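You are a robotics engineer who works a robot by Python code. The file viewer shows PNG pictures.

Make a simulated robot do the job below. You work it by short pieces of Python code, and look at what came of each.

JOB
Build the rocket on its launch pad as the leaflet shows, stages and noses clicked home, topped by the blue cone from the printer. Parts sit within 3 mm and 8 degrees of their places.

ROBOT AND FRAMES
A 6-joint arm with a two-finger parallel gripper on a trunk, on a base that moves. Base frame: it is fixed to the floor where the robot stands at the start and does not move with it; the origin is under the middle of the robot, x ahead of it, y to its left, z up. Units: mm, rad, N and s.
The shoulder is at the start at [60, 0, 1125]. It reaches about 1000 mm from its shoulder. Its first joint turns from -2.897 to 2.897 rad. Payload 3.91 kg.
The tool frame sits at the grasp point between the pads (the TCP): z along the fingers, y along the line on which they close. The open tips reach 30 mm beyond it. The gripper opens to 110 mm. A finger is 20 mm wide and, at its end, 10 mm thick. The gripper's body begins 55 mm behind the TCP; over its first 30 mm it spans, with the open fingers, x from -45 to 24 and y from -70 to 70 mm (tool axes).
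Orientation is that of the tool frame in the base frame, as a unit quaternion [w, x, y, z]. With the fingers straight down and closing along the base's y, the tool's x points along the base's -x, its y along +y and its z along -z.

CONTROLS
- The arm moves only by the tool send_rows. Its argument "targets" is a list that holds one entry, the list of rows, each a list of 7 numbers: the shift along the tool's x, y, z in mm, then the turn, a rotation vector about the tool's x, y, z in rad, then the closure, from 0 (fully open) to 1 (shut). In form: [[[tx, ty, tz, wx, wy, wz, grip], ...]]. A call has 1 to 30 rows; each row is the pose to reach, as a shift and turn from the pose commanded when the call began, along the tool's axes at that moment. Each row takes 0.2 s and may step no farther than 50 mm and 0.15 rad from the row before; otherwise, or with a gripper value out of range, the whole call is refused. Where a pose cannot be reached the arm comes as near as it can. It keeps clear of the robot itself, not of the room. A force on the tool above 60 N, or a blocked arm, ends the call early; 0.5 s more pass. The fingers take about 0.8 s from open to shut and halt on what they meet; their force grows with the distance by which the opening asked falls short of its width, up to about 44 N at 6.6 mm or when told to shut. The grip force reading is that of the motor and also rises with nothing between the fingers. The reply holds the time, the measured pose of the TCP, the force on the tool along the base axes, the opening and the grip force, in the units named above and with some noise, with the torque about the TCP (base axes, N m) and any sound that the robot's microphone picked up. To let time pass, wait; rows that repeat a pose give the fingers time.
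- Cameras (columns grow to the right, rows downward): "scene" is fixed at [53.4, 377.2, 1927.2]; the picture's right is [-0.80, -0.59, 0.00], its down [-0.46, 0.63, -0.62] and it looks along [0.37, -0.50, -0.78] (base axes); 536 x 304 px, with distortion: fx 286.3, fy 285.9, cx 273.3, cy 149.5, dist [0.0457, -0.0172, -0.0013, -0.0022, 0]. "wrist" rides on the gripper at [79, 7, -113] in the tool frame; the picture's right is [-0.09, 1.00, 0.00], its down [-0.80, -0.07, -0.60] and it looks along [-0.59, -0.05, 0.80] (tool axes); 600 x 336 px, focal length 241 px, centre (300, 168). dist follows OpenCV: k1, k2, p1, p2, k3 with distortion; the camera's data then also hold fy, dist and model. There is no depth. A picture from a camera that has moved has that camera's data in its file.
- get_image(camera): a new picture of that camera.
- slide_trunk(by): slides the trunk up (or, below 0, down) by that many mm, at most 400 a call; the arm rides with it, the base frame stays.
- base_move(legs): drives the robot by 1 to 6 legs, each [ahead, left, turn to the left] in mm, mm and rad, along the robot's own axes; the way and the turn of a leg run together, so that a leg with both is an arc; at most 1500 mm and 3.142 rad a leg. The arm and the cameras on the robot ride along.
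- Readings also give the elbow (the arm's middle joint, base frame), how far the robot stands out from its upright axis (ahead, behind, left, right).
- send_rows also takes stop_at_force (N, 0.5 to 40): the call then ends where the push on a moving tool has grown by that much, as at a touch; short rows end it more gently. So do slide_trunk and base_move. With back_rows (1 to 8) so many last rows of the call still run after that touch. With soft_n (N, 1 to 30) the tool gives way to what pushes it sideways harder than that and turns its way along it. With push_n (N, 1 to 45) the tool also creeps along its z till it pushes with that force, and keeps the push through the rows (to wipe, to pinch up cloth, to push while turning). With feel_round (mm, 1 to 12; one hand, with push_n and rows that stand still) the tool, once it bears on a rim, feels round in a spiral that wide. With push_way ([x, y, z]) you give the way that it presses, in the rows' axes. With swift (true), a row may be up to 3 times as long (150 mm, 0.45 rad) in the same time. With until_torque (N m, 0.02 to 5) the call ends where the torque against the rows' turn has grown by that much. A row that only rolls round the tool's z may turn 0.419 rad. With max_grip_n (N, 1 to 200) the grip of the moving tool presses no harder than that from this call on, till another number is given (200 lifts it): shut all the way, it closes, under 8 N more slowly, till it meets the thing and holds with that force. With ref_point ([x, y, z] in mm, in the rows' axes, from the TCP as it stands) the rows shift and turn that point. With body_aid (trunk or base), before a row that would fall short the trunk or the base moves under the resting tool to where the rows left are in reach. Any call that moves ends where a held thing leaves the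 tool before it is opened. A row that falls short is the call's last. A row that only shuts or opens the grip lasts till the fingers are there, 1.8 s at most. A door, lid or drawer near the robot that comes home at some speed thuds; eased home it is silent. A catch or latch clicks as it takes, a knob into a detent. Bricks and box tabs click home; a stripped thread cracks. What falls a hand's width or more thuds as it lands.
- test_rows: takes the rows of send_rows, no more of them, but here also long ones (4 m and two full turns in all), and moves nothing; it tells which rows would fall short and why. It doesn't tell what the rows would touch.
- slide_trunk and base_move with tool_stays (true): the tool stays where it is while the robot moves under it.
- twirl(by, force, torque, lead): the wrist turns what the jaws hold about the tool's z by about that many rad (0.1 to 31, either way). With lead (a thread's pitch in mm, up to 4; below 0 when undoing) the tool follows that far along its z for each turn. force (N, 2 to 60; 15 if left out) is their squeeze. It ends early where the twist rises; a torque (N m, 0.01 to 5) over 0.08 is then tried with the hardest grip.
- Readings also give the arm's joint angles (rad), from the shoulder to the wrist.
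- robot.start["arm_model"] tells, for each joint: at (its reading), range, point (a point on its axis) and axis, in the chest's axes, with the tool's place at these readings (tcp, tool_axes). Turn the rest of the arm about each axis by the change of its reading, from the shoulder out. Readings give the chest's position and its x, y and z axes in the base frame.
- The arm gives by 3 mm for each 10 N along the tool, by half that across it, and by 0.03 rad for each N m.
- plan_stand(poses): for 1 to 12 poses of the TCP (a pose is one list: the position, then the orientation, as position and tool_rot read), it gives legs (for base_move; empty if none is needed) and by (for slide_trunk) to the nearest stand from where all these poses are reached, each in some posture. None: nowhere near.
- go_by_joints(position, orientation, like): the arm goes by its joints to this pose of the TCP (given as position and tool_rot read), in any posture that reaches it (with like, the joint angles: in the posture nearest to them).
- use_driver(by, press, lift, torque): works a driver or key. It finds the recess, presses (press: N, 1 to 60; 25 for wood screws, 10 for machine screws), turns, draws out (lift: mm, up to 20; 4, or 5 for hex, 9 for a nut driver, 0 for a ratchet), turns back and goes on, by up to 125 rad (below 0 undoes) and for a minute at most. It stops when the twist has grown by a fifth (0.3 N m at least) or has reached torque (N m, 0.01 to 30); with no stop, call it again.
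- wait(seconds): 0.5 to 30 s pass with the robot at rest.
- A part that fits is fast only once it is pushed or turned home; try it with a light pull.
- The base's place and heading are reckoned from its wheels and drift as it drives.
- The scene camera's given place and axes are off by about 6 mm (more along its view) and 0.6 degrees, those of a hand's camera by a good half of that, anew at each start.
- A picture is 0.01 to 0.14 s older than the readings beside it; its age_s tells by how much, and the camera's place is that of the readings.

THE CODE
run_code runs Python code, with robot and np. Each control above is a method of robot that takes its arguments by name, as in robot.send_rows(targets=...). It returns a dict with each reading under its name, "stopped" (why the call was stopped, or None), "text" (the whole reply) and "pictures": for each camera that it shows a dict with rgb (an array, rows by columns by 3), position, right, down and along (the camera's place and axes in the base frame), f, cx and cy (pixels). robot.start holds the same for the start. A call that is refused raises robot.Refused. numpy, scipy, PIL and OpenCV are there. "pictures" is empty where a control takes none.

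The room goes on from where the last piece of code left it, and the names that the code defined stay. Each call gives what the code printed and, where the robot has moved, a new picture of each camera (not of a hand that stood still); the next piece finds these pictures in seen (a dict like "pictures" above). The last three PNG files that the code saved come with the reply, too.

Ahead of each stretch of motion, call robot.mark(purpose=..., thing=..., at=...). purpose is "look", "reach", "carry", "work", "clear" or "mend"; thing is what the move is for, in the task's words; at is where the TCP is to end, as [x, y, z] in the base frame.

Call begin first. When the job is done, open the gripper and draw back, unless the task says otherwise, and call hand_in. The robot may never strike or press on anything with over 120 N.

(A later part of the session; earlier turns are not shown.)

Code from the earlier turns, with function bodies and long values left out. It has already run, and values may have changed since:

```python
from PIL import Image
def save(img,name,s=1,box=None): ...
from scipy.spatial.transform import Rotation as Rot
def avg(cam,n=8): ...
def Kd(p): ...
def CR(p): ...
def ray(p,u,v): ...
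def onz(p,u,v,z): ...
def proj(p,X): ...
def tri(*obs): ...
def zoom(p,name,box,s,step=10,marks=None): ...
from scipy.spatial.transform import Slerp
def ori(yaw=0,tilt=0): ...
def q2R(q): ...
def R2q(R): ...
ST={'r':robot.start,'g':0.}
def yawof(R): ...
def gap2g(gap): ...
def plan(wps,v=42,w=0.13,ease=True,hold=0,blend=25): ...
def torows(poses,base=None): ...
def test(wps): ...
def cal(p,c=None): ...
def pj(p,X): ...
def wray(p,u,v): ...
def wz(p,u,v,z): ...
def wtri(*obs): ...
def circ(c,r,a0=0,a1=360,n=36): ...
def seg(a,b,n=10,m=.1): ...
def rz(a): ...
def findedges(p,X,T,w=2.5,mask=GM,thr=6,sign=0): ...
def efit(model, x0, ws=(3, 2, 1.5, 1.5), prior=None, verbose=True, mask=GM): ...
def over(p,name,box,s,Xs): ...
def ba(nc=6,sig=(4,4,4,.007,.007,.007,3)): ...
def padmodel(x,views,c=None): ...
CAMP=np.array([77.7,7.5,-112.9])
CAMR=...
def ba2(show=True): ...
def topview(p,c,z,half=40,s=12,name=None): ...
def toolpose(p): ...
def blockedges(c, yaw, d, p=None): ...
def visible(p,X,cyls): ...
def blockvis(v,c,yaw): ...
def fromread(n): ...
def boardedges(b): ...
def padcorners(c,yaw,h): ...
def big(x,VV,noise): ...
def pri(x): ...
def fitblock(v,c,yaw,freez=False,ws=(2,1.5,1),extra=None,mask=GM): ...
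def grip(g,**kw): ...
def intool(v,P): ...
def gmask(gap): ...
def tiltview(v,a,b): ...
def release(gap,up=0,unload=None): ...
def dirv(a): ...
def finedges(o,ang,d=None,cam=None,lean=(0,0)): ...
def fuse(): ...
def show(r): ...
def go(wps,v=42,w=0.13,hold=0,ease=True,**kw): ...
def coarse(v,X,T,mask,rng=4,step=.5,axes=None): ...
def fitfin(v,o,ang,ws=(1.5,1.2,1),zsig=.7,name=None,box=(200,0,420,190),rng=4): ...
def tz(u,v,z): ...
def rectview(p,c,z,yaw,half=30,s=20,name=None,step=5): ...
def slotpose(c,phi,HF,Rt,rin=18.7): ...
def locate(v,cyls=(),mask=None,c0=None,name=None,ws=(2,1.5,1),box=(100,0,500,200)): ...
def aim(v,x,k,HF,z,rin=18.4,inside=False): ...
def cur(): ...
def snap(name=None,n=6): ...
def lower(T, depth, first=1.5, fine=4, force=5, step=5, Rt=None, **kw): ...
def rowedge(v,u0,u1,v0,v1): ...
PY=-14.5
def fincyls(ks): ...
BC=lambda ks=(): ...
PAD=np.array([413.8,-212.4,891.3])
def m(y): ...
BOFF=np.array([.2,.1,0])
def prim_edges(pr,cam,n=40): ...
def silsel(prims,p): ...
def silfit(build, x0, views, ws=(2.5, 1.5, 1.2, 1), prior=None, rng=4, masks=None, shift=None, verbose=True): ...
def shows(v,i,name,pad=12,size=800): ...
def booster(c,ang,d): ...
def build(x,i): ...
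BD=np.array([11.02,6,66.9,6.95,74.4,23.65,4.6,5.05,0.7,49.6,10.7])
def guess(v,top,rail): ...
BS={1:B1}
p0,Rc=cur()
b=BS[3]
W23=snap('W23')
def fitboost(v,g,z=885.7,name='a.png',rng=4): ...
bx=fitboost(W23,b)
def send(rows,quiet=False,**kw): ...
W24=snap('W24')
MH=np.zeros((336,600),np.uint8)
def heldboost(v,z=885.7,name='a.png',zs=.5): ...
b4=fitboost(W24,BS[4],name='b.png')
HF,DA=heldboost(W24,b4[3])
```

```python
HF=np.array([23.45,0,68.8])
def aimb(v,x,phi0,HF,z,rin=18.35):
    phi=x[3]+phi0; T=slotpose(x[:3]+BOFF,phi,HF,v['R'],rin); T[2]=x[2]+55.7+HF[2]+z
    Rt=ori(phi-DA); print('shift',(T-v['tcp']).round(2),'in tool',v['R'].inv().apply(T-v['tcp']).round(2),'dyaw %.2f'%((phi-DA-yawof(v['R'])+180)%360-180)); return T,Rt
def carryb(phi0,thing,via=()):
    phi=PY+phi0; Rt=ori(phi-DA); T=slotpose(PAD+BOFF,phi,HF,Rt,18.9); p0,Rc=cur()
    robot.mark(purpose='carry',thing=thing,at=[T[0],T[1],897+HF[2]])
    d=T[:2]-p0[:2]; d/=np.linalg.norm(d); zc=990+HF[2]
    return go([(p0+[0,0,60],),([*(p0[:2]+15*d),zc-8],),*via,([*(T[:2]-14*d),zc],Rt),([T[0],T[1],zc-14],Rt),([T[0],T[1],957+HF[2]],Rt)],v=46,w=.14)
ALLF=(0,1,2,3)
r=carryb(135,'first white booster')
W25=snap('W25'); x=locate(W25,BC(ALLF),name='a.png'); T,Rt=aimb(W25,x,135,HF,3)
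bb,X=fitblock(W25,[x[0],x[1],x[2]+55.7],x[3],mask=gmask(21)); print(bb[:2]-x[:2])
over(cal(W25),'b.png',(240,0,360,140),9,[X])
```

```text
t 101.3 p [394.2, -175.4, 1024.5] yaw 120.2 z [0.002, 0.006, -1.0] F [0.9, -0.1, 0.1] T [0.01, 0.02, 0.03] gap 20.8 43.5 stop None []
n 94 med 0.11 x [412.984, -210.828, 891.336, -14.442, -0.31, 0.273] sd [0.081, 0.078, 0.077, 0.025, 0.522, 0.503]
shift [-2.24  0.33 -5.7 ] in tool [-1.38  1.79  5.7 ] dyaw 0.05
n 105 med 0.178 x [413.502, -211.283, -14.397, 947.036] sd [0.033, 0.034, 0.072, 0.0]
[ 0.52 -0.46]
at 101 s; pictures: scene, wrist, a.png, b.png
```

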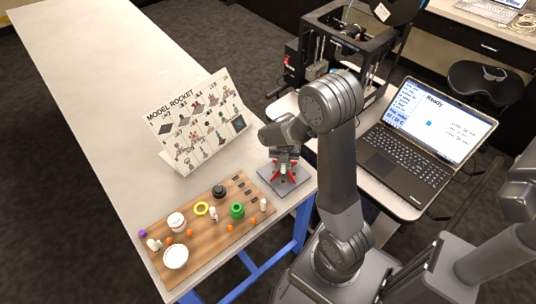

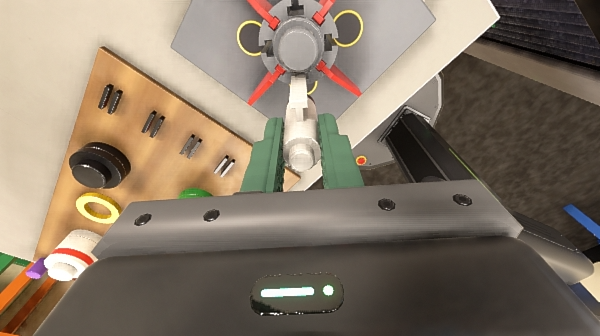

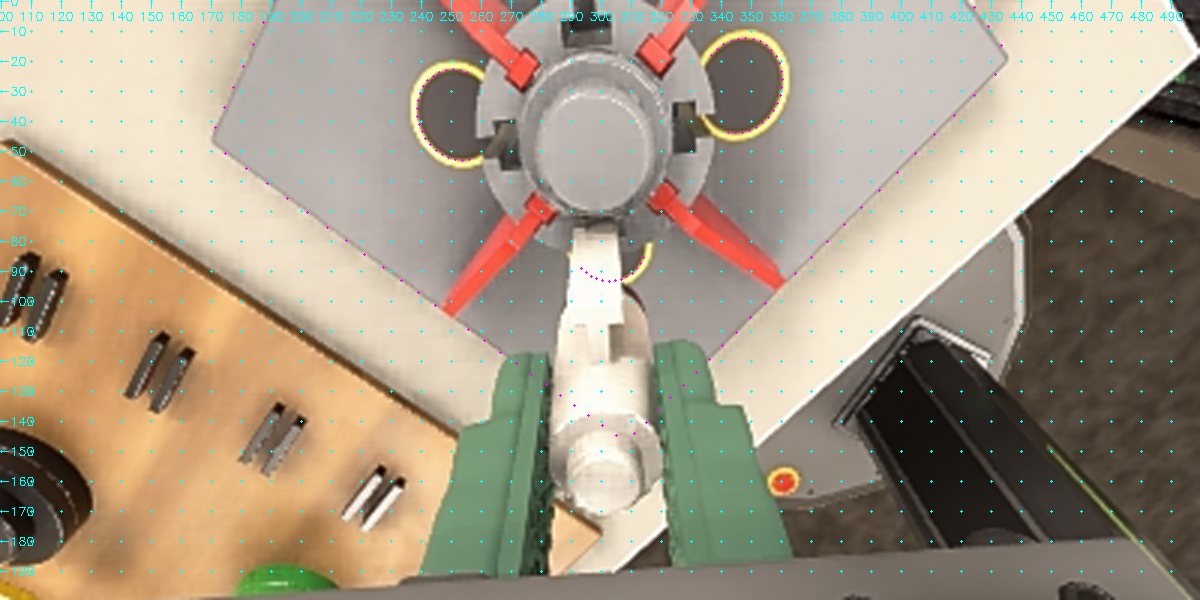

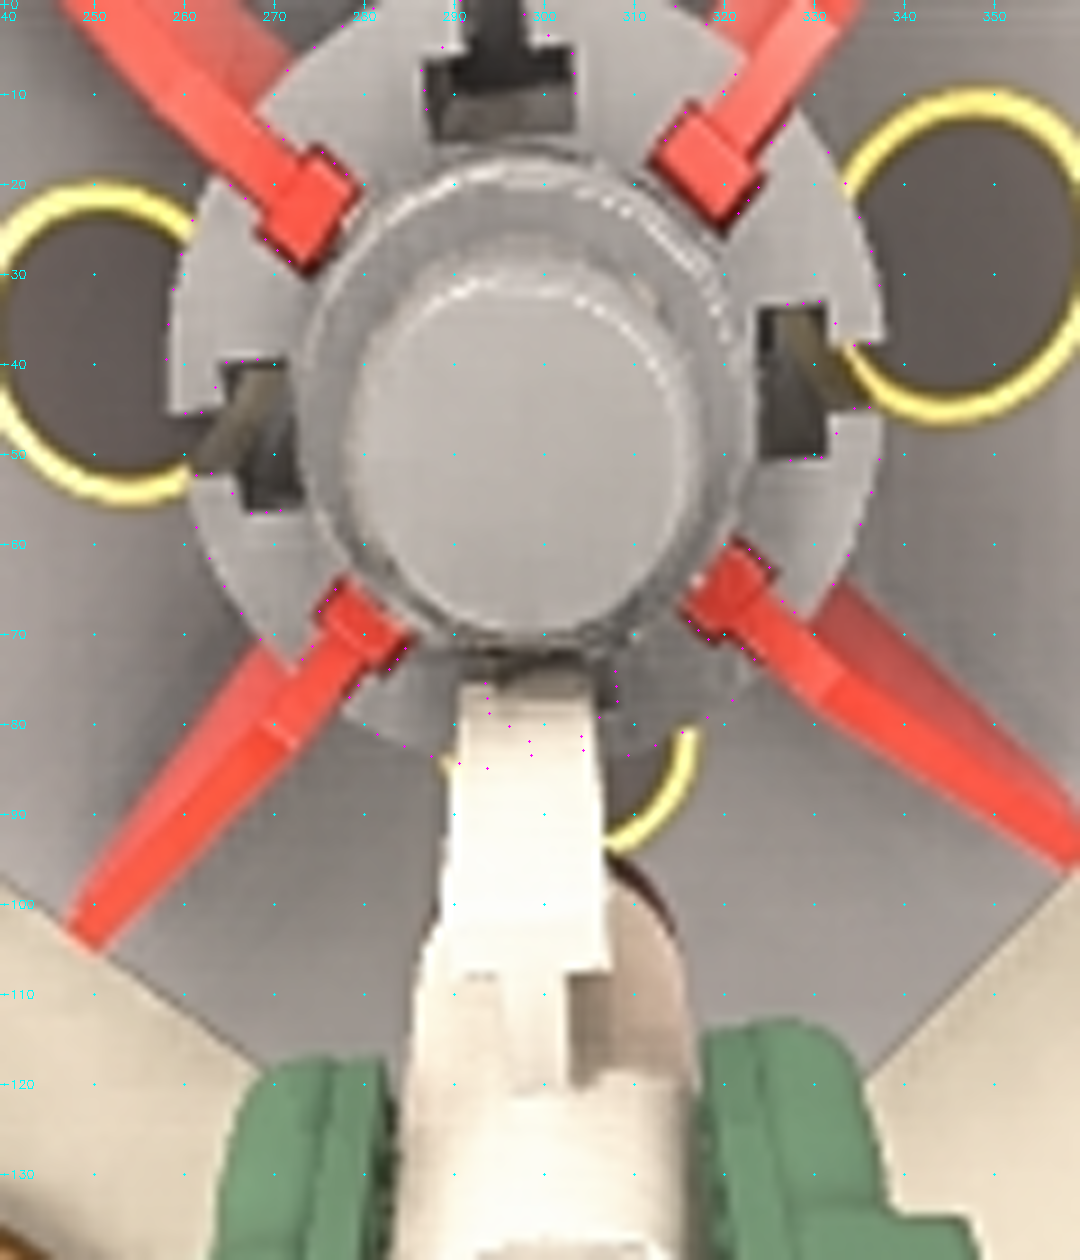

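```python
def locblock(v,cyls,name=None):
    global BOFF
    x=locate(v,cyls); M=gmask(v['gap']); M[73:,287:309]=1; M[92:,282:320]=1
    bb,X=fitblock(v,[x[0],x[1],x[2]+55.7],x[3],mask=M,ws=(1.5,1.2,1)); BOFF=np.r_[bb[:2]-x[:2],0]*.75; print('boff',BOFF)
    if name: over(cal(v),name,(230,0,370,140),7,[X])
    return x
x=locblock(W25,BC(ALLF)); T,Rt=aimb(W25,x,135,HF,3)
r=go([(T,)],v=2.5,ease=False)
v=snap(); x=locblock(v,BC(ALLF)); T,Rt=aimb(v,x,135,HF,3)
r=lower(T,58,first=.7,force=5)
v=snap(); x=locblock(v,BC(ALLF),'a.png'); T,Rt=aimb(v,x,135,HF,0)
```

```text
n 94 med 0.11 x [412.984, -210.828, 891.336, -14.442, -0.31, 0.273] sd [0.081, 0.078, 0.077, 0.025, 0.522, 0.503]
n 94 med 0.15 x [413.51, -211.256, -14.44, 947.036] sd [0.028, 0.029, 0.062, 0.0]
boff [ 0.39 -0.32  0.  ]
shift [-2.04 -0.1  -5.7 ] in tool [-0.92  1.84  5.7 ] dyaw 0.05
t 102.3 p [391.8, -174.9, 1018.8] yaw 120.2 z [0.001, 0.007, -1.0] F [0.3, 0.2, -1.1] T [0.0, -0.01, -0.04] gap 20.8 43.9 stop None []
n 89 med 0.116 x [412.932, -210.843, 891.315, -14.434, -0.461, -0.023] sd [0.078, 0.086, 0.077, 0.026, 0.598, 0.496]
n 92 med 0.15 x [413.414, -211.355, -14.457, 947.015] sd [0.029, 0.027, 0.057, 0.0]
boff [ 0.36 -0.38  0.  ]
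shift [ 0.28 -0.72  0.04] in tool [ 0.76  0.12 -0.05] dyaw 0.06
t 105.8 p [391.1, -176.2, 965.3] yaw 120.2 z [0.001, 0.007, -1.0] F [-0.2, 0.9, -0.6] T [-0.02, 0.01, 0.01] gap 20.8 43.9 stop stopped in row 14: the force on the tool changed by as much as was asked; the commanded pose now lies on the row's line, as far along as the tool got []
n 76 med 0.171 x [412.681, -211.793, 891.147, -14.473, -0.923, -0.406] sd [0.086, 0.104, 0.085, 0.036, 1.16, 0.79]
n 88 med 0.144 x [412.444, -212.055, -14.107, 946.847] sd [0.021, 0.02, 0.045, 0.0]
boff [-0.18 -0.2   0.  ]
shift [ 0.2  -0.19 50.36] in tool [ -0.04  -0.3  -50.36] dyaw 0.05
at 106 s; pictures: scene, wrist, a.png
```

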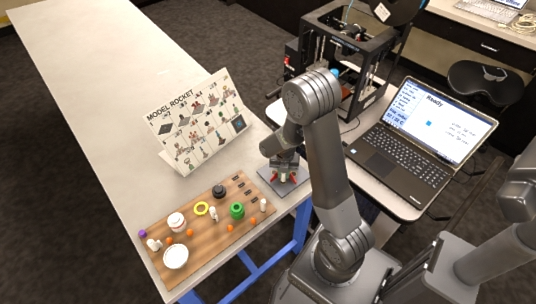

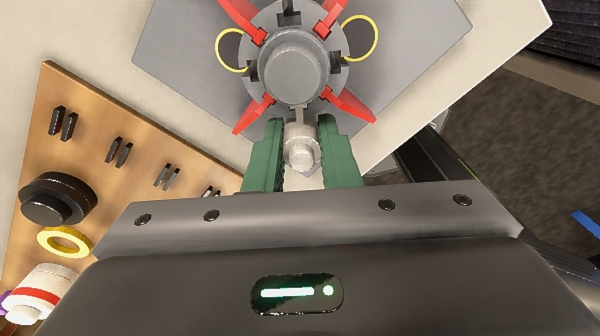

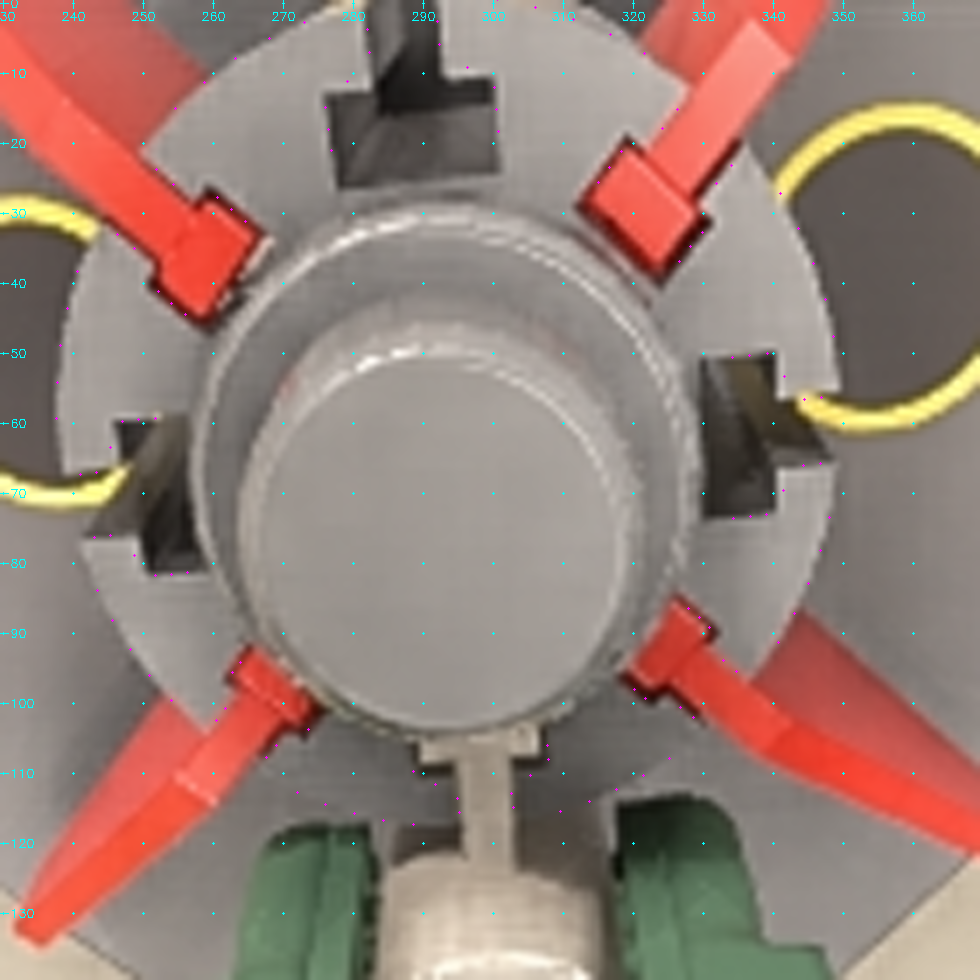

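```python
PAD=np.array([413.2,-212.0,891.3]); PY=-14.45
def toboost(k,thing,prev,via=()):
    p0,Rc=cur(); robot.mark(purpose='clear',thing=prev,at=[p0[0],p0[1],1012])
    release(29); p0,Rc=cur(); b=BS[k]; d=b[:2]-p0[:2]; d/=np.linalg.norm(d); Rt=ori(b[2]+180)
    robot.mark(purpose='reach',thing=thing,at=[b[0],b[1],954])
    go([([p0[0],p0[1],1005],),([*(p0[:2]+18*d),1026],),*via,([*(b[:2]-18*d),1022],Rt,gap2g(42)),([b[0],b[1],1003],Rt)],v=46,w=.14)
    v=snap(); return v,fitboost(v,b)
W26,bx=toboost(1,'second white booster','first white booster')
```

```text
t 106.5 p [391.7, -175.6, 964.5] yaw 120.2 z [0.0, 0.007, -1.0] F [-0.3, 0.0, 0.2] T [0.03, -0.02, 0.0] gap 28.8 0.1 stop None ['mean force: [0.02, 0.0, 0.38]']
t 108.6 p [378.7, -23.8, 1002.6] yaw 117.9 z [0.001, -0.001, -1.0] F [-0.6, -0.4, -0.5] T [0.0, 0.01, -0.01] gap 45.4 0.0 stop None []
n 95 med 0.124 x [379.84, -23.34, -63.0, 885.42] sd [0.04, 0.09, 0.1, 0.22]
at 109 s; pictures: scene, wrist, a.png
```

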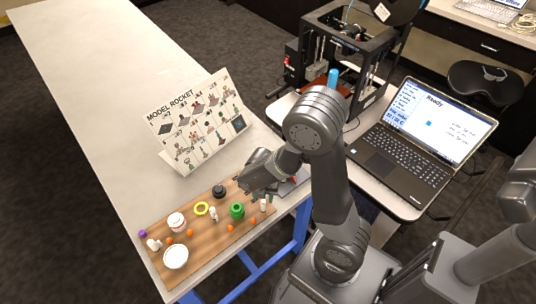

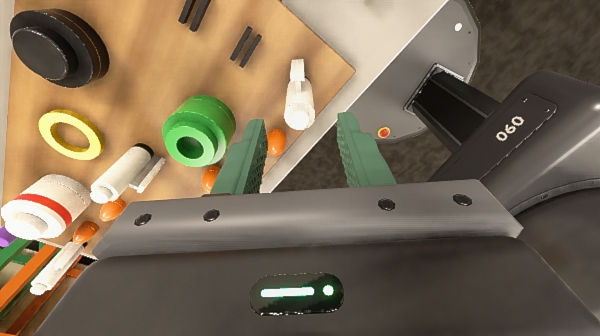

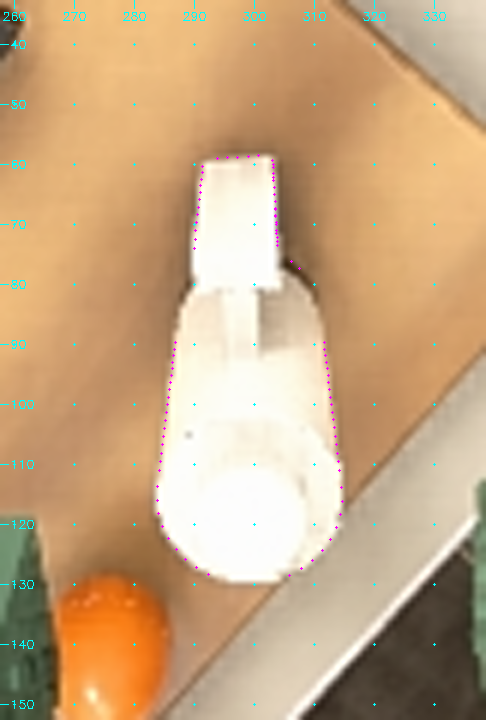

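```python
def plan(wps,v=42,w=0.13,ease=True,hold=0):
    p0,Rc=cur(); P=[p0];Rs=[Rc];G=[ST['g']]
    for wp in wps:
        P.append(np.array(wp[0],float)); Rs.append(wp[1] if len(wp)>1 and wp[1] is not None else Rs[-1]); G.append(wp[2] if len(wp)>2 and wp[2] is not None else G[-1])
    L=[max(np.linalg.norm(P[i+1]-P[i])/v,(Rs[i].inv()*Rs[i+1]).magnitude()/w,1e-3) for i in range(len(P)-1)]
    s=np.r_[0,np.cumsum(L)]; T=s[-1]
    if ease and T>1.5:
        n=int(np.ceil(T+1.6)); prof=lambda n:np.minimum(1,np.minimum((np.arange(n)+1)/2.5,(n-np.arange(n))/2.5))
        while prof(n).sum()<T: n+=1
        ts=np.cumsum(prof(n))/prof(n).sum()*T
    else:
        n=int(np.ceil(T-1e-6)); ts=(np.arange(n)+1)/n*T
    ts=np.minimum(ts,T); sl=Slerp(s,Rot.concatenate(Rs)); P=np.array(P)
    out=[(np.array([np.interp(t,s,P[:,k]) for k in range(3)]),sl(t),G[min(len(G)-1,int(np.searchsorted(s,t-1e-9)))]) for t in ts]
    return out+[out[-1]]*hold
def pickboost(bx):
    global HF,DA
    go([([bx[0],bx[1],990],ori(bx[2]+180)),([bx[0],bx[1],bx[3]+68],)],v=22); grip(1.0)
    v=snap(); hd,DA=heldboost(v,885.3); HF=hd+[.27,0,-.9]; return v
W27=pickboost(bx)
r=carryb(45,'second white booster')
def boostcyls(phis): return [(*(PAD[:2]+42*dirv(PY+a)),12.5,897,972) for a in phis]
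CY=BC(ALLF)+boostcyls([135])
W28=snap('W28'); x=locblock(W28,CY,'b.png'); T,Rt=aimb(W28,x,45,HF,3)
```

```text
t 109.7 p [380.6, -24.3, 953.2] yaw 117.0 z [-0.0, -0.002, -1.0] F [-0.9, -0.1, -0.3] T [0.0, 0.0, 0.0] gap 42.7 0.0 stop None []
t 110.8 p [380.8, -24.3, 953.4] yaw 117.0 z [-0.001, -0.001, -1.0] F [0.7, 0.4, 0.4] T [0.0, 0.0, 0.0] gap 20.9 44.3 stop None ['mean force: [-0.05, 0.03, 0.07]']
n 38 med 0.219 x [381.44, -23.39, 294.15, 884.49] sd [0.18, 0.21, 0.44, 0.34]
axis [-0.54 -1.12 68.86] head [23.08  0.06 68.88] dyaw -2.87
t 114.5 p [450.2, -189.3, 1024.4] yaw 33.5 z [0.0, -0.002, -1.0] F [0.5, 0.8, -0.9] T [-0.02, 0.03, -0.01] gap 20.9 44.3 stop None []
n 79 med 0.102 x [413.88, -212.276, 890.876, -14.502, 0.076, 0.433] sd [0.082, 0.075, 0.074, 0.025, 0.446, 0.519]
n 87 med 0.248 x [413.246, -212.313, -14.006, 946.576] sd [0.057, 0.054, 0.117, 0.0]
boff [-0.48 -0.03  0.  ]
shift [-1.48 -0.74 -6.8 ] in tool [1.64 0.21 6.8 ] dyaw -0.10
at 114 s; pictures: scene, wrist, a.png, b.png
```

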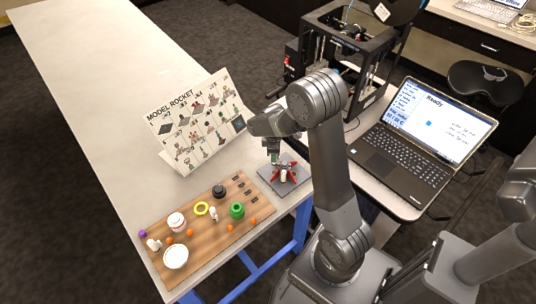

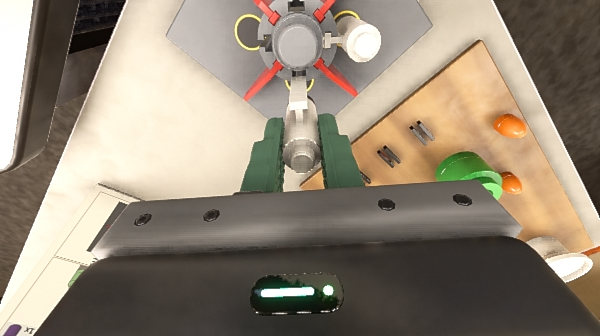

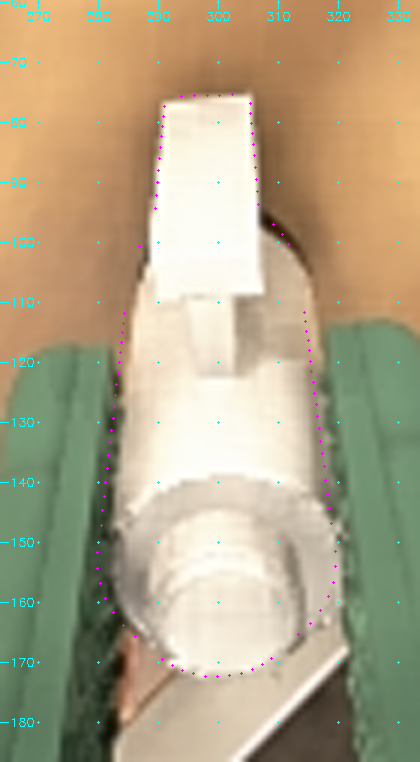

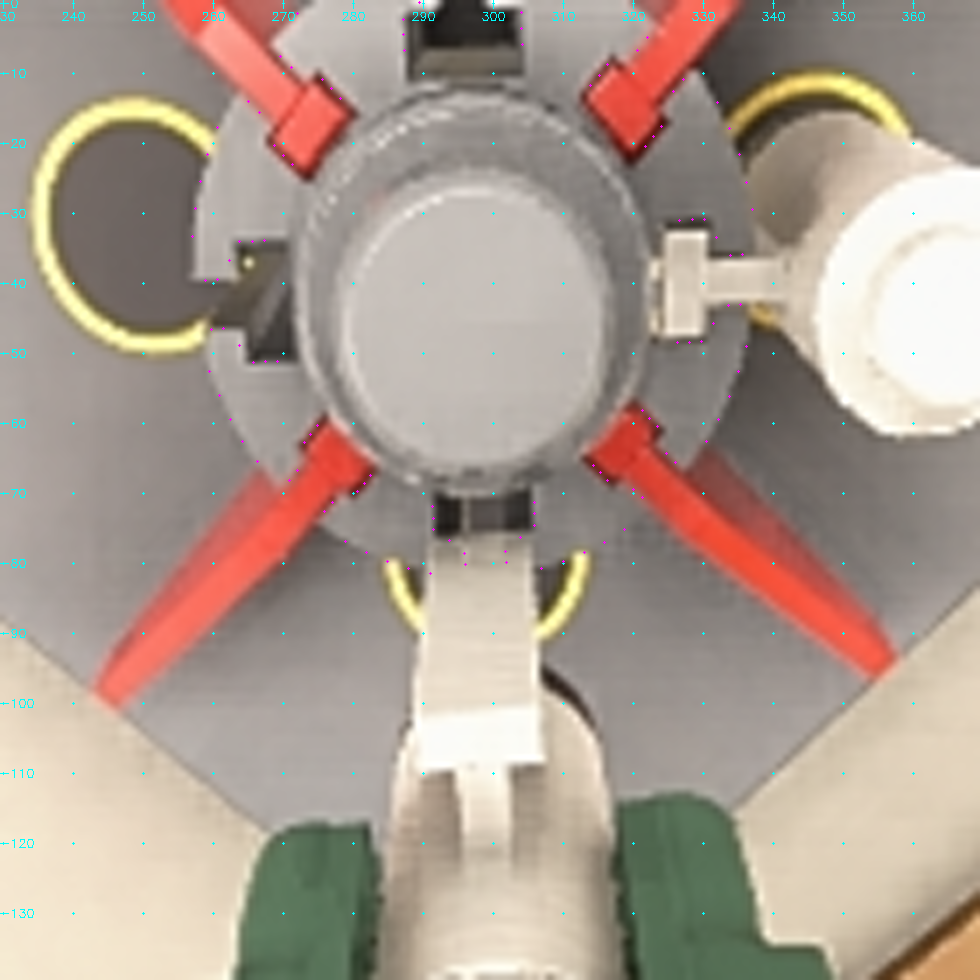

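```python
def heldboost(v,z=885.7,name='a.png',zs=.5):
    t=v['tcp']; R=v['R']
    def ax(x): return t+R.apply([x[0],.1,x[2]])
    x=silfit(lambda x,i:booster(ax(x),yawof(R)+180+x[1],BD),[-.3,0,t[2]-z],[v],rng=0,ws=(2.5,1.5,1.2,1),masks=[MH],prior=lambda x:(x[2]-t[2]+z)/zs*.3)
    shows(v,0,name,pad=15)
    hd=intool(v,ax(x)+np.r_[BD[5]*dirv(yawof(R)+180+x[1]),0]); print('head',hd,'dyaw',round(x[1],2)); return hd,x[1]
hd,DA=heldboost(W27,885.3); HF=hd+[.27,0,-.9]
def aimb(v,x,phi0,HF,z,rin=18.35):
    phi=x[3]+phi0; dy=(phi-DA-yawof(v['R'])+180)%360-180; dy=dy if abs(dy)>.4 else 0; Rz=Rot.from_euler('z',dy,degrees=True)
    T=slotpose(x[:3]+BOFF,phi,HF,Rz*v['R'],rin); T[2]=x[2]+55.7+HF[2]+z
    print('shift',(T-v['tcp']).round(2),'in tool',v['R'].inv().apply(T-v['tcp']).round(2),'dyaw %.2f'%dy); return T,Rz*ST['Rc']
T,Rt=aimb(W28,x,45,HF,3)
r=go([(T,Rt)],v=2.5,ease=False)
v=snap(); x=locblock(v,CY); T,Rt=aimb(v,x,45,HF,3)
r=lower(T,58,first=.7,force=5)
v=snap(); x=locblock(v,CY,'b.png'); T,Rt=aimb(v,x,45,HF,0)
```

```text
n 40 med 0.25 x [-0.82, -0.05, 69.36] sd [0.24, 0.18, 0.47]
head [22.83  0.12 69.38] dyaw -0.05
shift [-1.03 -1.93 -6.3 ] in tool [ 1.92 -1.03  6.3 ] dyaw -2.92
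t 115.9 p [448.4, -192.7, 1019.0] yaw 30.7 z [0.0, 0.001, -1.0] F [1.8, 0.3, -1.3] T [0.05, -0.05, -0.01] gap 20.9 43.9 stop None []
n 78 med 0.095 x [413.785, -212.631, 891.717, -14.491, 0.182, 0.381] sd [0.072, 0.069, 0.074, 0.025, 0.423, 0.468]
n 96 med 0.195 x [413.072, -212.929, -14.614, 947.417] sd [0.039, 0.037, 0.083, 0.0]
boff [-0.53 -0.22  0.  ]
shift [ 0.56  0.78 -0.07] in tool [-0.88  0.39  0.07] dyaw 0.00
t 117.5 p [448.4, -191.9, 1015.1] yaw 30.7 z [-0.0, -0.0, -1.0] F [0.2, 0.7, 0.6] T [0.06, -0.05, 0.01] gap 20.9 44.5 stop stopped in row 5: the force on the tool changed by as much as was asked; the commanded pose now lies on the row's line, as far along as the tool got []
n 77 med 0.119 x [414.264, -213.012, 891.959, -14.517, 0.045, 0.771] sd [0.11, 0.084, 0.083, 0.029, 0.513, 0.753]
n 92 med 0.209 x [413.562, -213.176, -14.612, 947.659] sd [0.044, 0.038, 0.091, 0.0]
boff [-0.53 -0.12  0.  ]
shift [ 1.11 -0.21  0.99] in tool [-0.84 -0.75 -0.99] dyaw 0.00
at 117 s; pictures: scene, wrist, a.png, b.png
```

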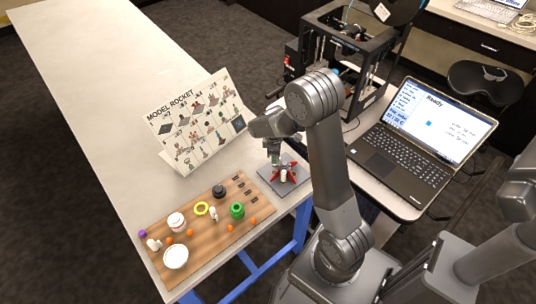

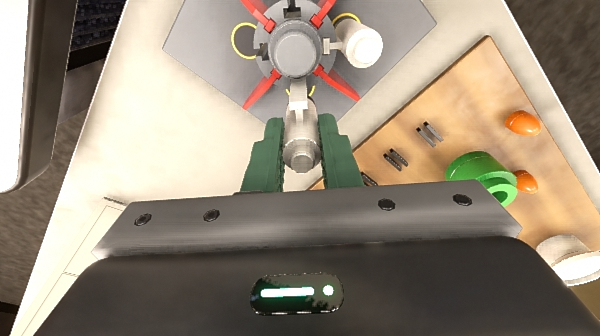

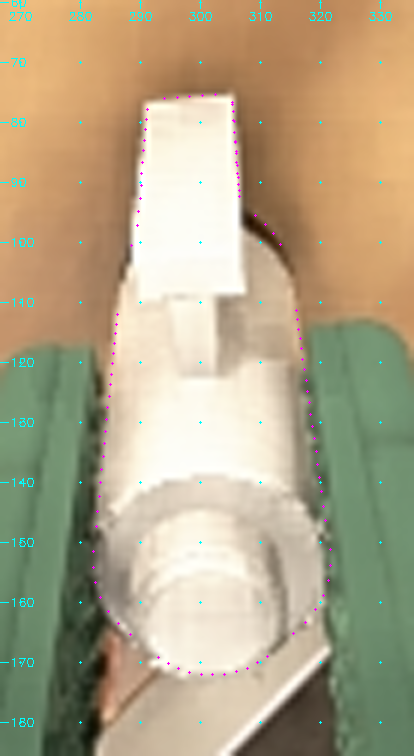

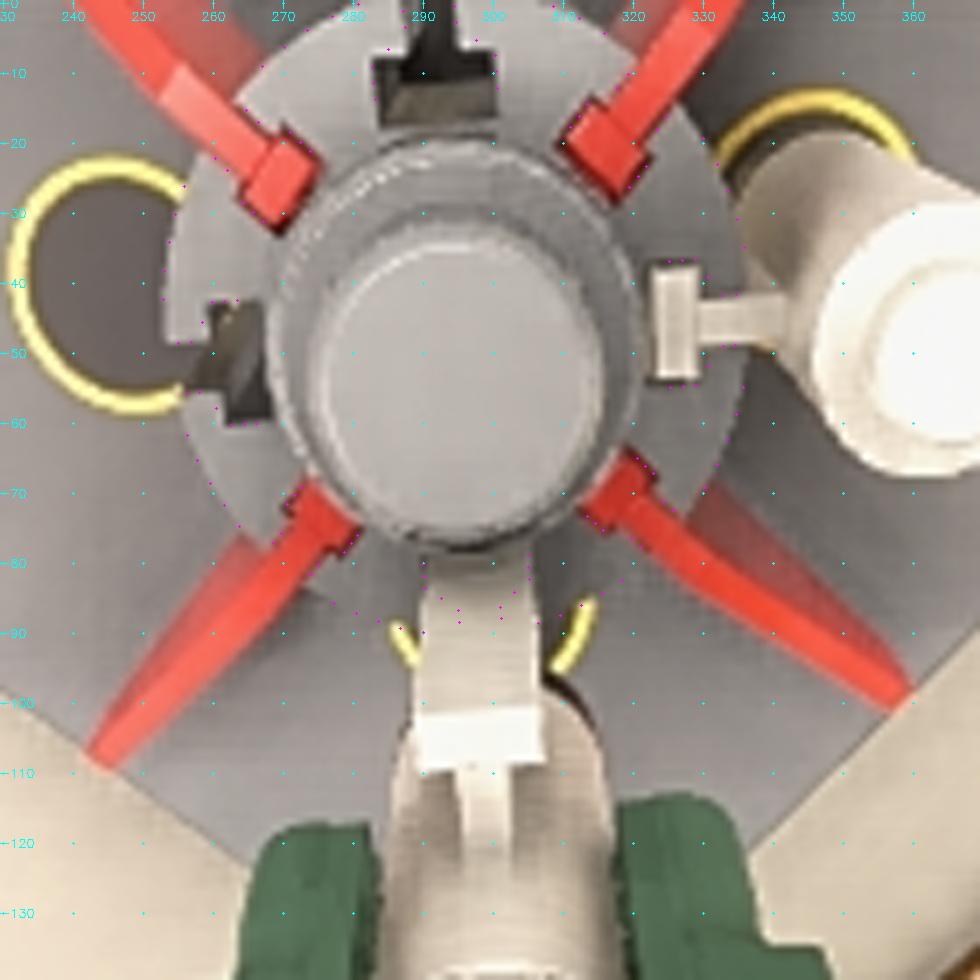

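```python
p0,_=cur(); T2=p0+(T-p0)*.8
r=lower(T2,54,first=-.4,force=5)
v=snap(); x=locblock(v,CY,'b.png'); T,Rt=aimb(v,x,45,HF,0)
```

```text
t 121.0 p [449.3, -192.1, 964.2] yaw 30.7 z [-0.0, 0.001, -1.0] F [2.3, 1.2, 0.9] T [0.02, -0.02, 0.0] gap 20.9 43.6 stop stopped in row 14: the force on the tool changed by as much as was asked; the commanded pose now lies on the row's line, as far along as the tool got []
n 58 med 0.118 x [414.06, -212.668, 891.556, -14.508, -0.254, 1.382] sd [0.093, 0.062, 0.062, 0.024, 0.511, 0.969]
n 91 med 0.187 x [413.336, -212.902, -14.734, 947.256] sd [0.028, 0.026, 0.061, 0.0]
boff [-0.54 -0.18  0.  ]
shift [ 0.01  0.21 51.55] in tool [ -0.12   0.23 -51.55] dyaw 0.00
at 121 s; pictures: scene, wrist, b.png
```

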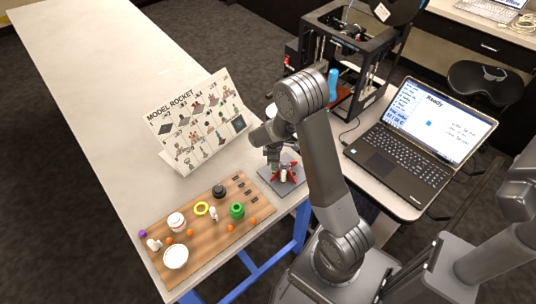

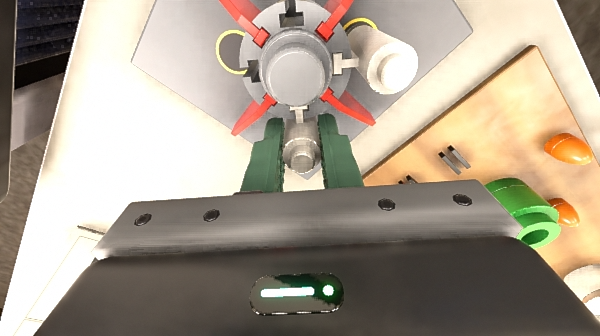

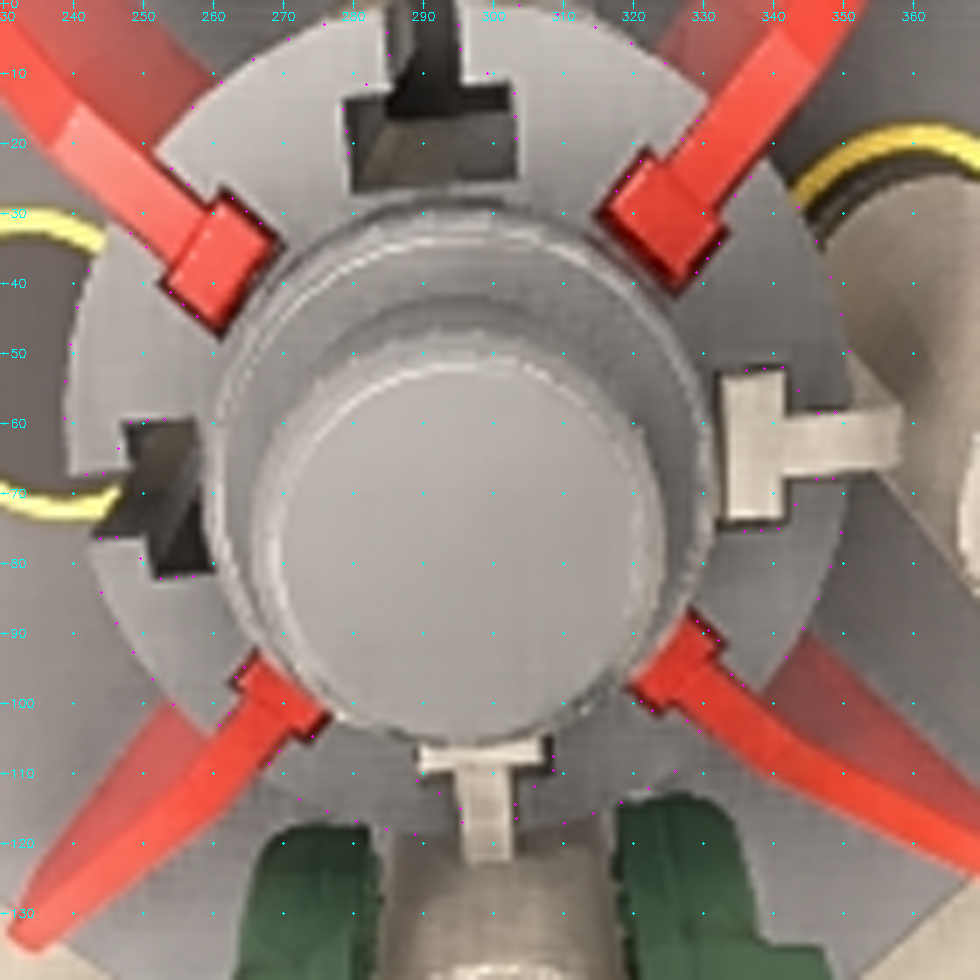

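```python
W29,bx=toboost(4,'third white booster','second white booster')
Image.open('a.png').save('c.png')
```

```text
t 121.8 p [448.1, -191.7, 964.0] yaw 30.2 z [-0.003, 0.002, -1.0] F [-1.3, -0.3, -0.4] T [-0.02, 0.0, -0.01] gap 28.8 0.0 stop None ['mean force: [0.75, 0.54, 0.08]']
t 125.9 p [596.9, 318.5, 1002.3] yaw 67.1 z [0.002, -0.002, -1.0] F [-0.8, -0.5, -0.5] T [0.01, -0.03, 0.01] gap 41.7 0.1 stop None []
n 84 med 0.148 x [595.9, 318.95, -113.73, 886.07] sd [0.06, 0.11, 0.13, 0.3]
at 126 s; pictures: scene, wrist, a.png, c.png
```

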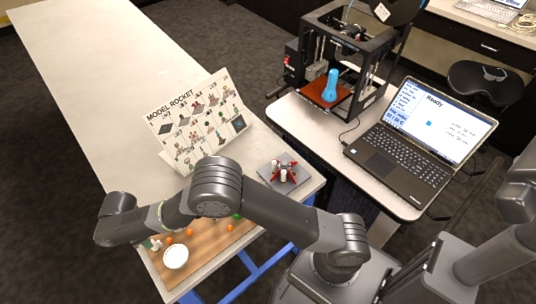

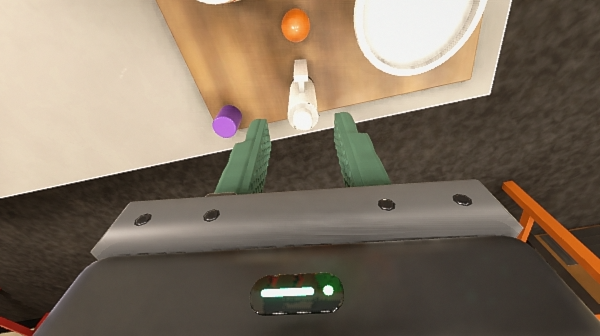

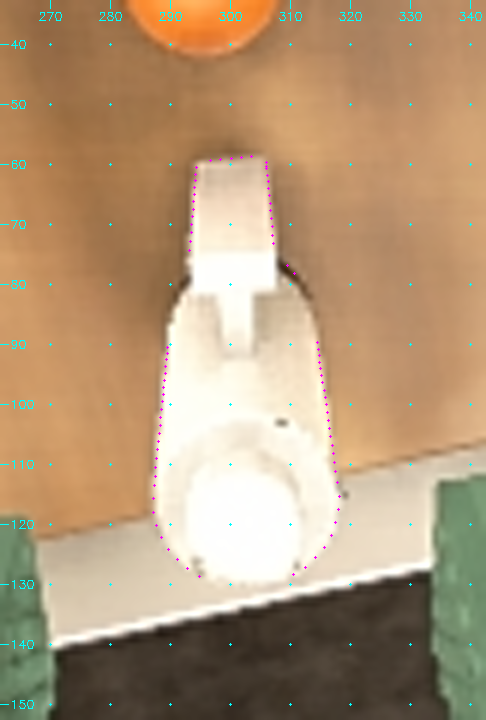

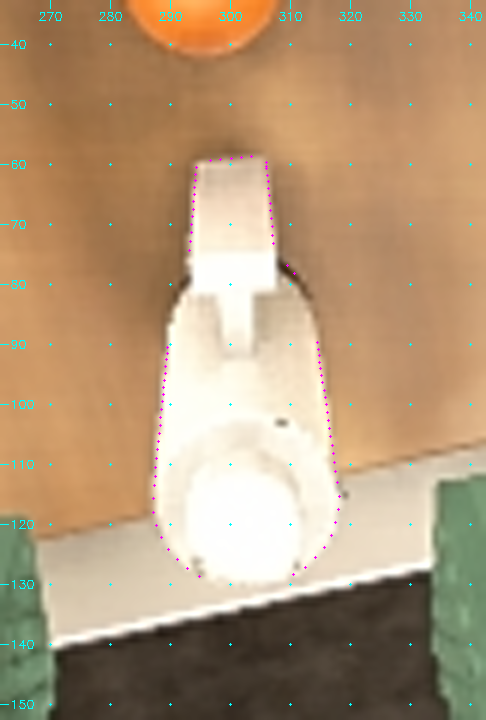

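```python
W30=pickboost(bx)
PAD=np.array([413.8,-212.5,891.4])
r=carryb(-45,'third white booster')
CY=BC(ALLF)+boostcyls([135,45])
W31=snap('W31'); x=locblock(W31,CY,'b.png'); T,Rt=aimb(W31,x,-45,HF,3)
```

```text
t 127.1 p [597.6, 319.2, 952.9] yaw 66.2 z [0.002, -0.004, -1.0] F [-0.2, 0.5, 0.2] T [-0.01, -0.01, -0.02] gap 41.7 0.2 stop None []
t 128.1 p [597.0, 318.4, 953.6] yaw 66.3 z [-0.003, -0.006, -1.0] F [0.1, -0.1, 0.1] T [0.03, -0.01, 0.03] gap 20.7 44.4 stop None ['mean force: [0.03, 0.09, -0.17]']
n 44 med 0.151 x [-0.96, -0.37, 68.15] sd [0.11, 0.1, 0.17]
head [22.69  0.25 68.32] dyaw -0.37
t 133.5 p [434.7, -247.7, 1021.7] yaw -59.2 z [-0.001, 0.0, -1.0] F [-0.5, 0.2, -0.1] T [0.0, -0.03, -0.02] gap 20.7 43.6 stop None []
n 73 med 0.141 x [412.963, -214.084, 890.84, -14.496, 0.295, 0.205] sd [0.106, 0.108, 0.107, 0.036, 0.669, 0.634]
n 91 med 0.169 x [412.443, -214.023, -14.399, 946.54] sd [0.032, 0.034, 0.072, 0.0]
boff [-0.39  0.05  0.  ]
shift [-1.17 -2.05 -4.71] in tool [-1.17 -2.05  4.71] dyaw 0.00
at 133 s; pictures: scene, wrist, a.png, b.png
```

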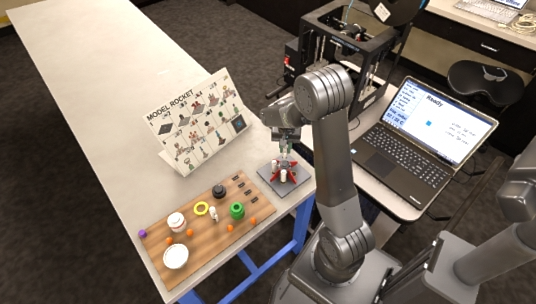

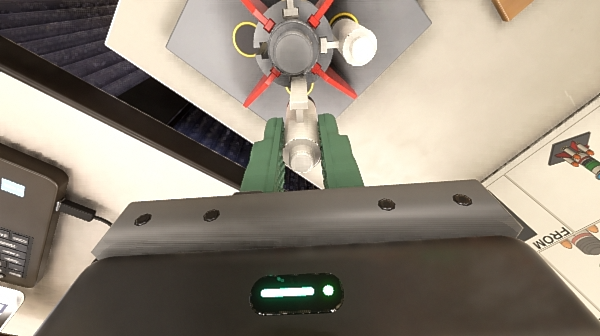

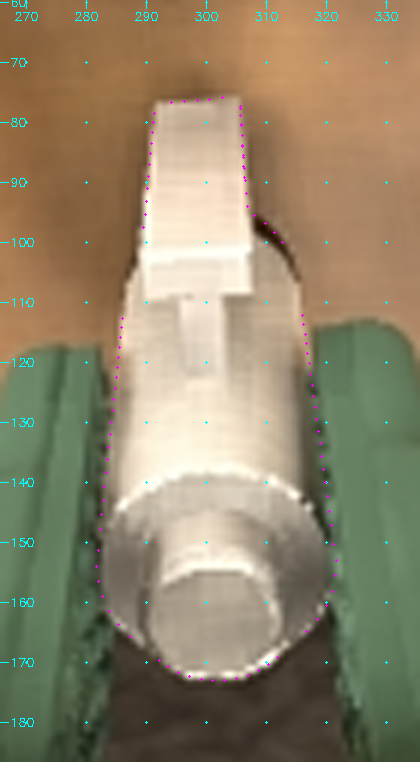

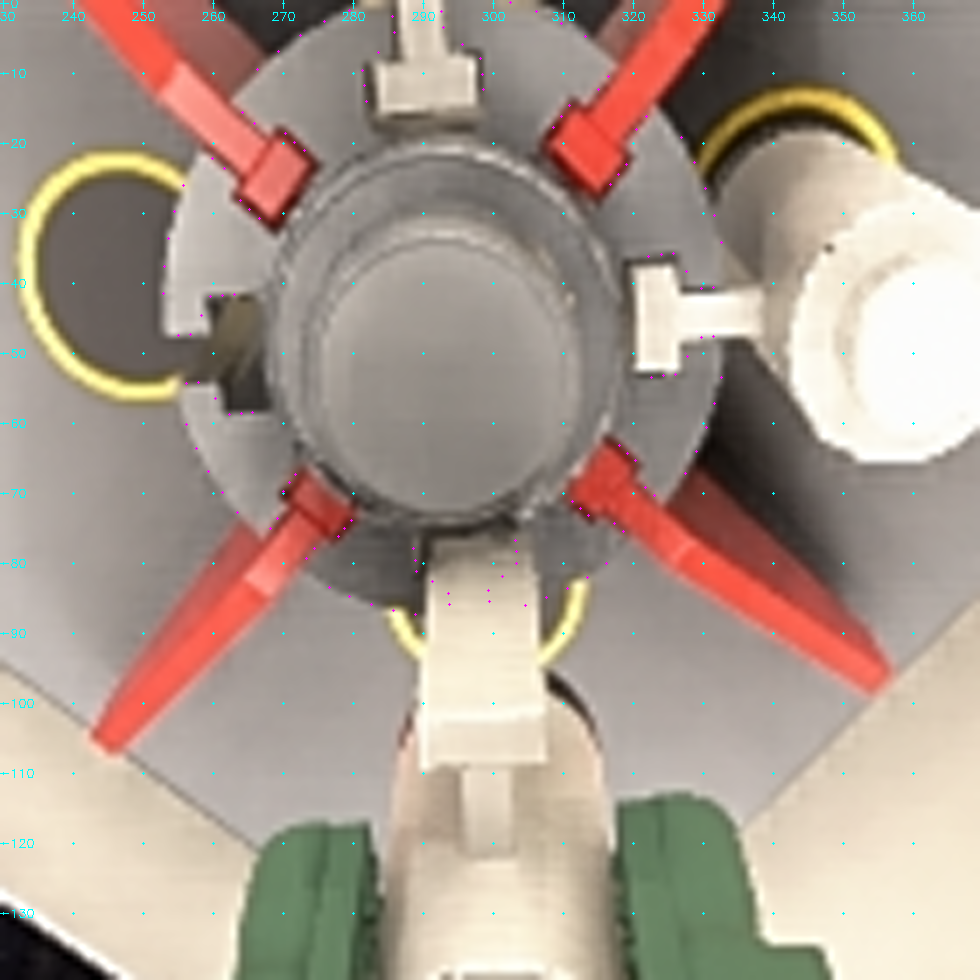

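```python
def insertb(v,x,phi0,CY):
    T,Rt=aimb(v,x,phi0,HF,2.5)
    go([(T,Rt)],v=2.5,ease=False)
    v=snap(); x=locblock(v,CY); T,Rt=aimb(v,x,phi0,HF,3)
    lower(T,57,first=.7,force=5)
    v=snap(); x=locblock(v,CY,'b.png'); T,Rt=aimb(v,x,phi0,HF,0); return v,x,T
HF[2]=68.0
v,x,T=insertb(W31,x,-45,CY)
```

```text
shift [-1.16 -2.05 -4.63] in tool [-1.17 -2.05  4.63] dyaw 0.00
t 134.5 p [433.1, -250.1, 1019.2] yaw -59.2 z [-0.001, 0.001, -1.0] F [0.2, 0.2, -0.3] T [0.0, 0.02, 0.03] gap 20.7 43.6 stop None []
n 70 med 0.117 x [413.335, -213.701, 892.377, -14.485, 0.568, -0.048] sd [0.083, 0.099, 0.094, 0.031, 0.646, 0.516]
n 90 med 0.24 x [412.774, -213.708, -14.447, 948.077] sd [0.05, 0.051, 0.109, 0.0]
boff [-0.42 -0.01  0.  ]
shift [ 0.82  0.65 -0.1 ] in tool [0.14 1.04 0.1 ] dyaw 0.00
t 138.1 p [433.5, -248.5, 964.5] yaw -59.1 z [-0.002, 0.0, -1.0] F [-0.4, -0.1, -0.2] T [0.01, 0.01, -0.03] gap 20.7 44.3 stop stopped in row 14: the force on the tool changed by as much as was asked; the commanded pose now lies on the row's line, as far along as the tool got []
n 60 med 0.124 x [413.072, -213.016, 891.22, -14.392, 2.264, 0.54] sd [0.073, 0.128, 0.072, 0.026, 1.384, 0.628]
n 87 med 0.207 x [412.898, -212.604, -15.175, 946.92] sd [0.031, 0.031, 0.068, 0.0]
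boff [-0.13  0.31  0.  ]
shift [ 0.48  0.17 50.47] in tool [ -0.05   0.43 -50.47] dyaw 0.00
at 138 s; pictures: scene, wrist, b.png
```

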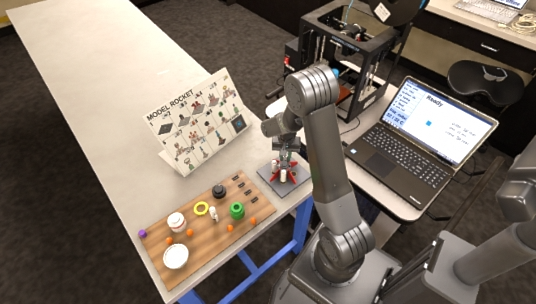

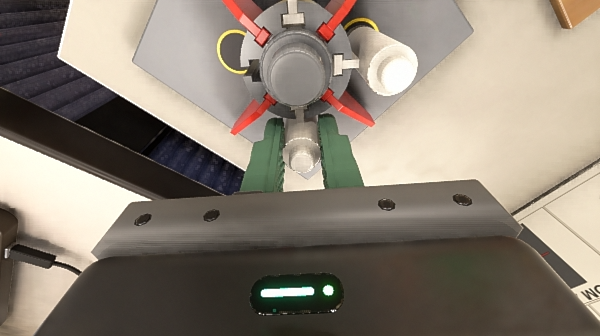

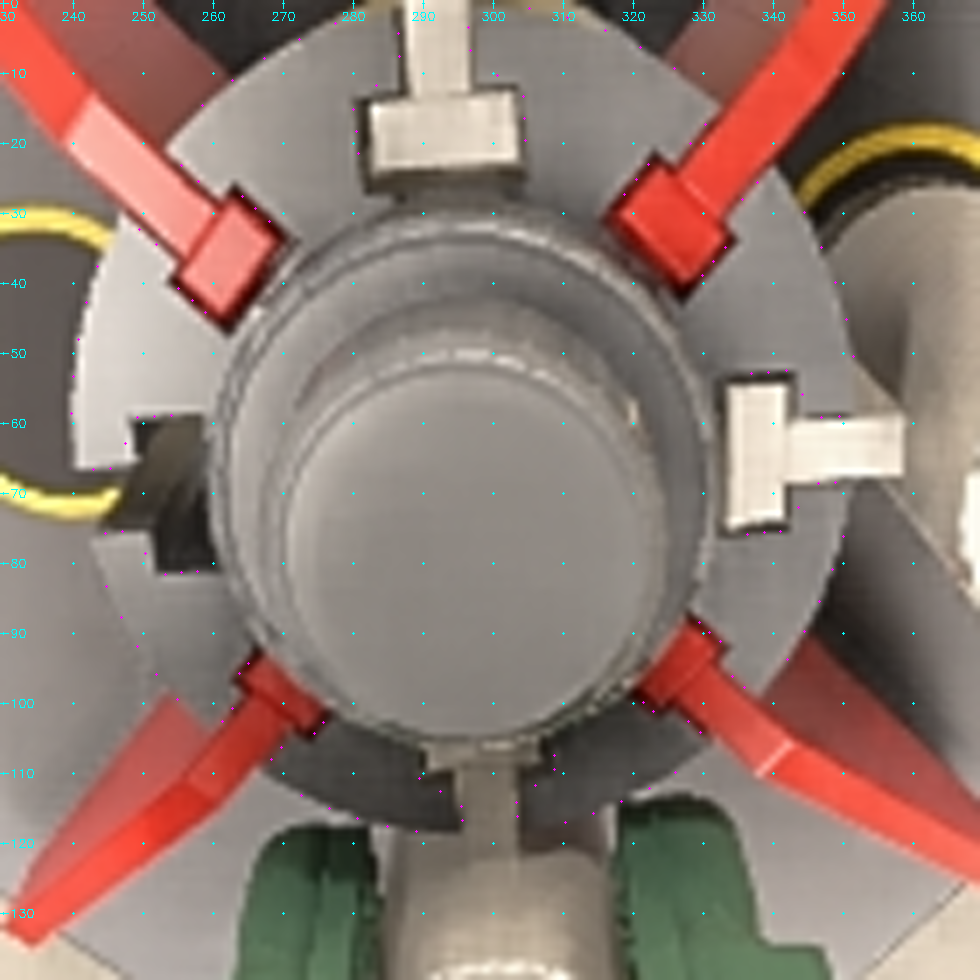

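```python
def locblock(v,cyls,name=None):
    global BOFF
    x=locate(v,cyls); M=gmask(v['gap']); M[73:,287:309]=1; M[92:,282:320]=1
    bb,X=fitblock(v,[x[0],x[1],x[2]+55.7],x[3],mask=M,ws=(1.5,1.2,1)); BOFF=np.r_[bb[:2]-x[:2],0]*.8; print('boff',BOFF); x[3]=.2*x[3]+.8*bb[2]
    if name: over(cal(v),name,(230,0,370,140),7,[X])
    return x
W32,bx=toboost(2,'fourth white booster','third white booster')
Image.open('a.png').save('c.png')
```

```text
t 139.0 p [433.9, -248.5, 964.7] yaw -59.1 z [-0.002, 0.001, -1.0] F [0.0, 0.3, 0.6] T [-0.02, -0.01, 0.04] gap 28.4 0.1 stop None ['mean force: [-0.04, 0.1, 0.26]']
t 142.4 p [513.5, 109.7, 1003.3] yaw -14.8 z [0.002, 0.005, -1.0] F [0.0, -1.0, -0.3] T [-0.01, -0.03, 0.01] gap 41.8 0.2 stop None []
n 93 med 0.135 x [513.36, 108.57, 164.95, 885.86] sd [0.11, 0.05, 0.11, 0.26]
at 142 s; pictures: scene, wrist, a.png, c.png
```

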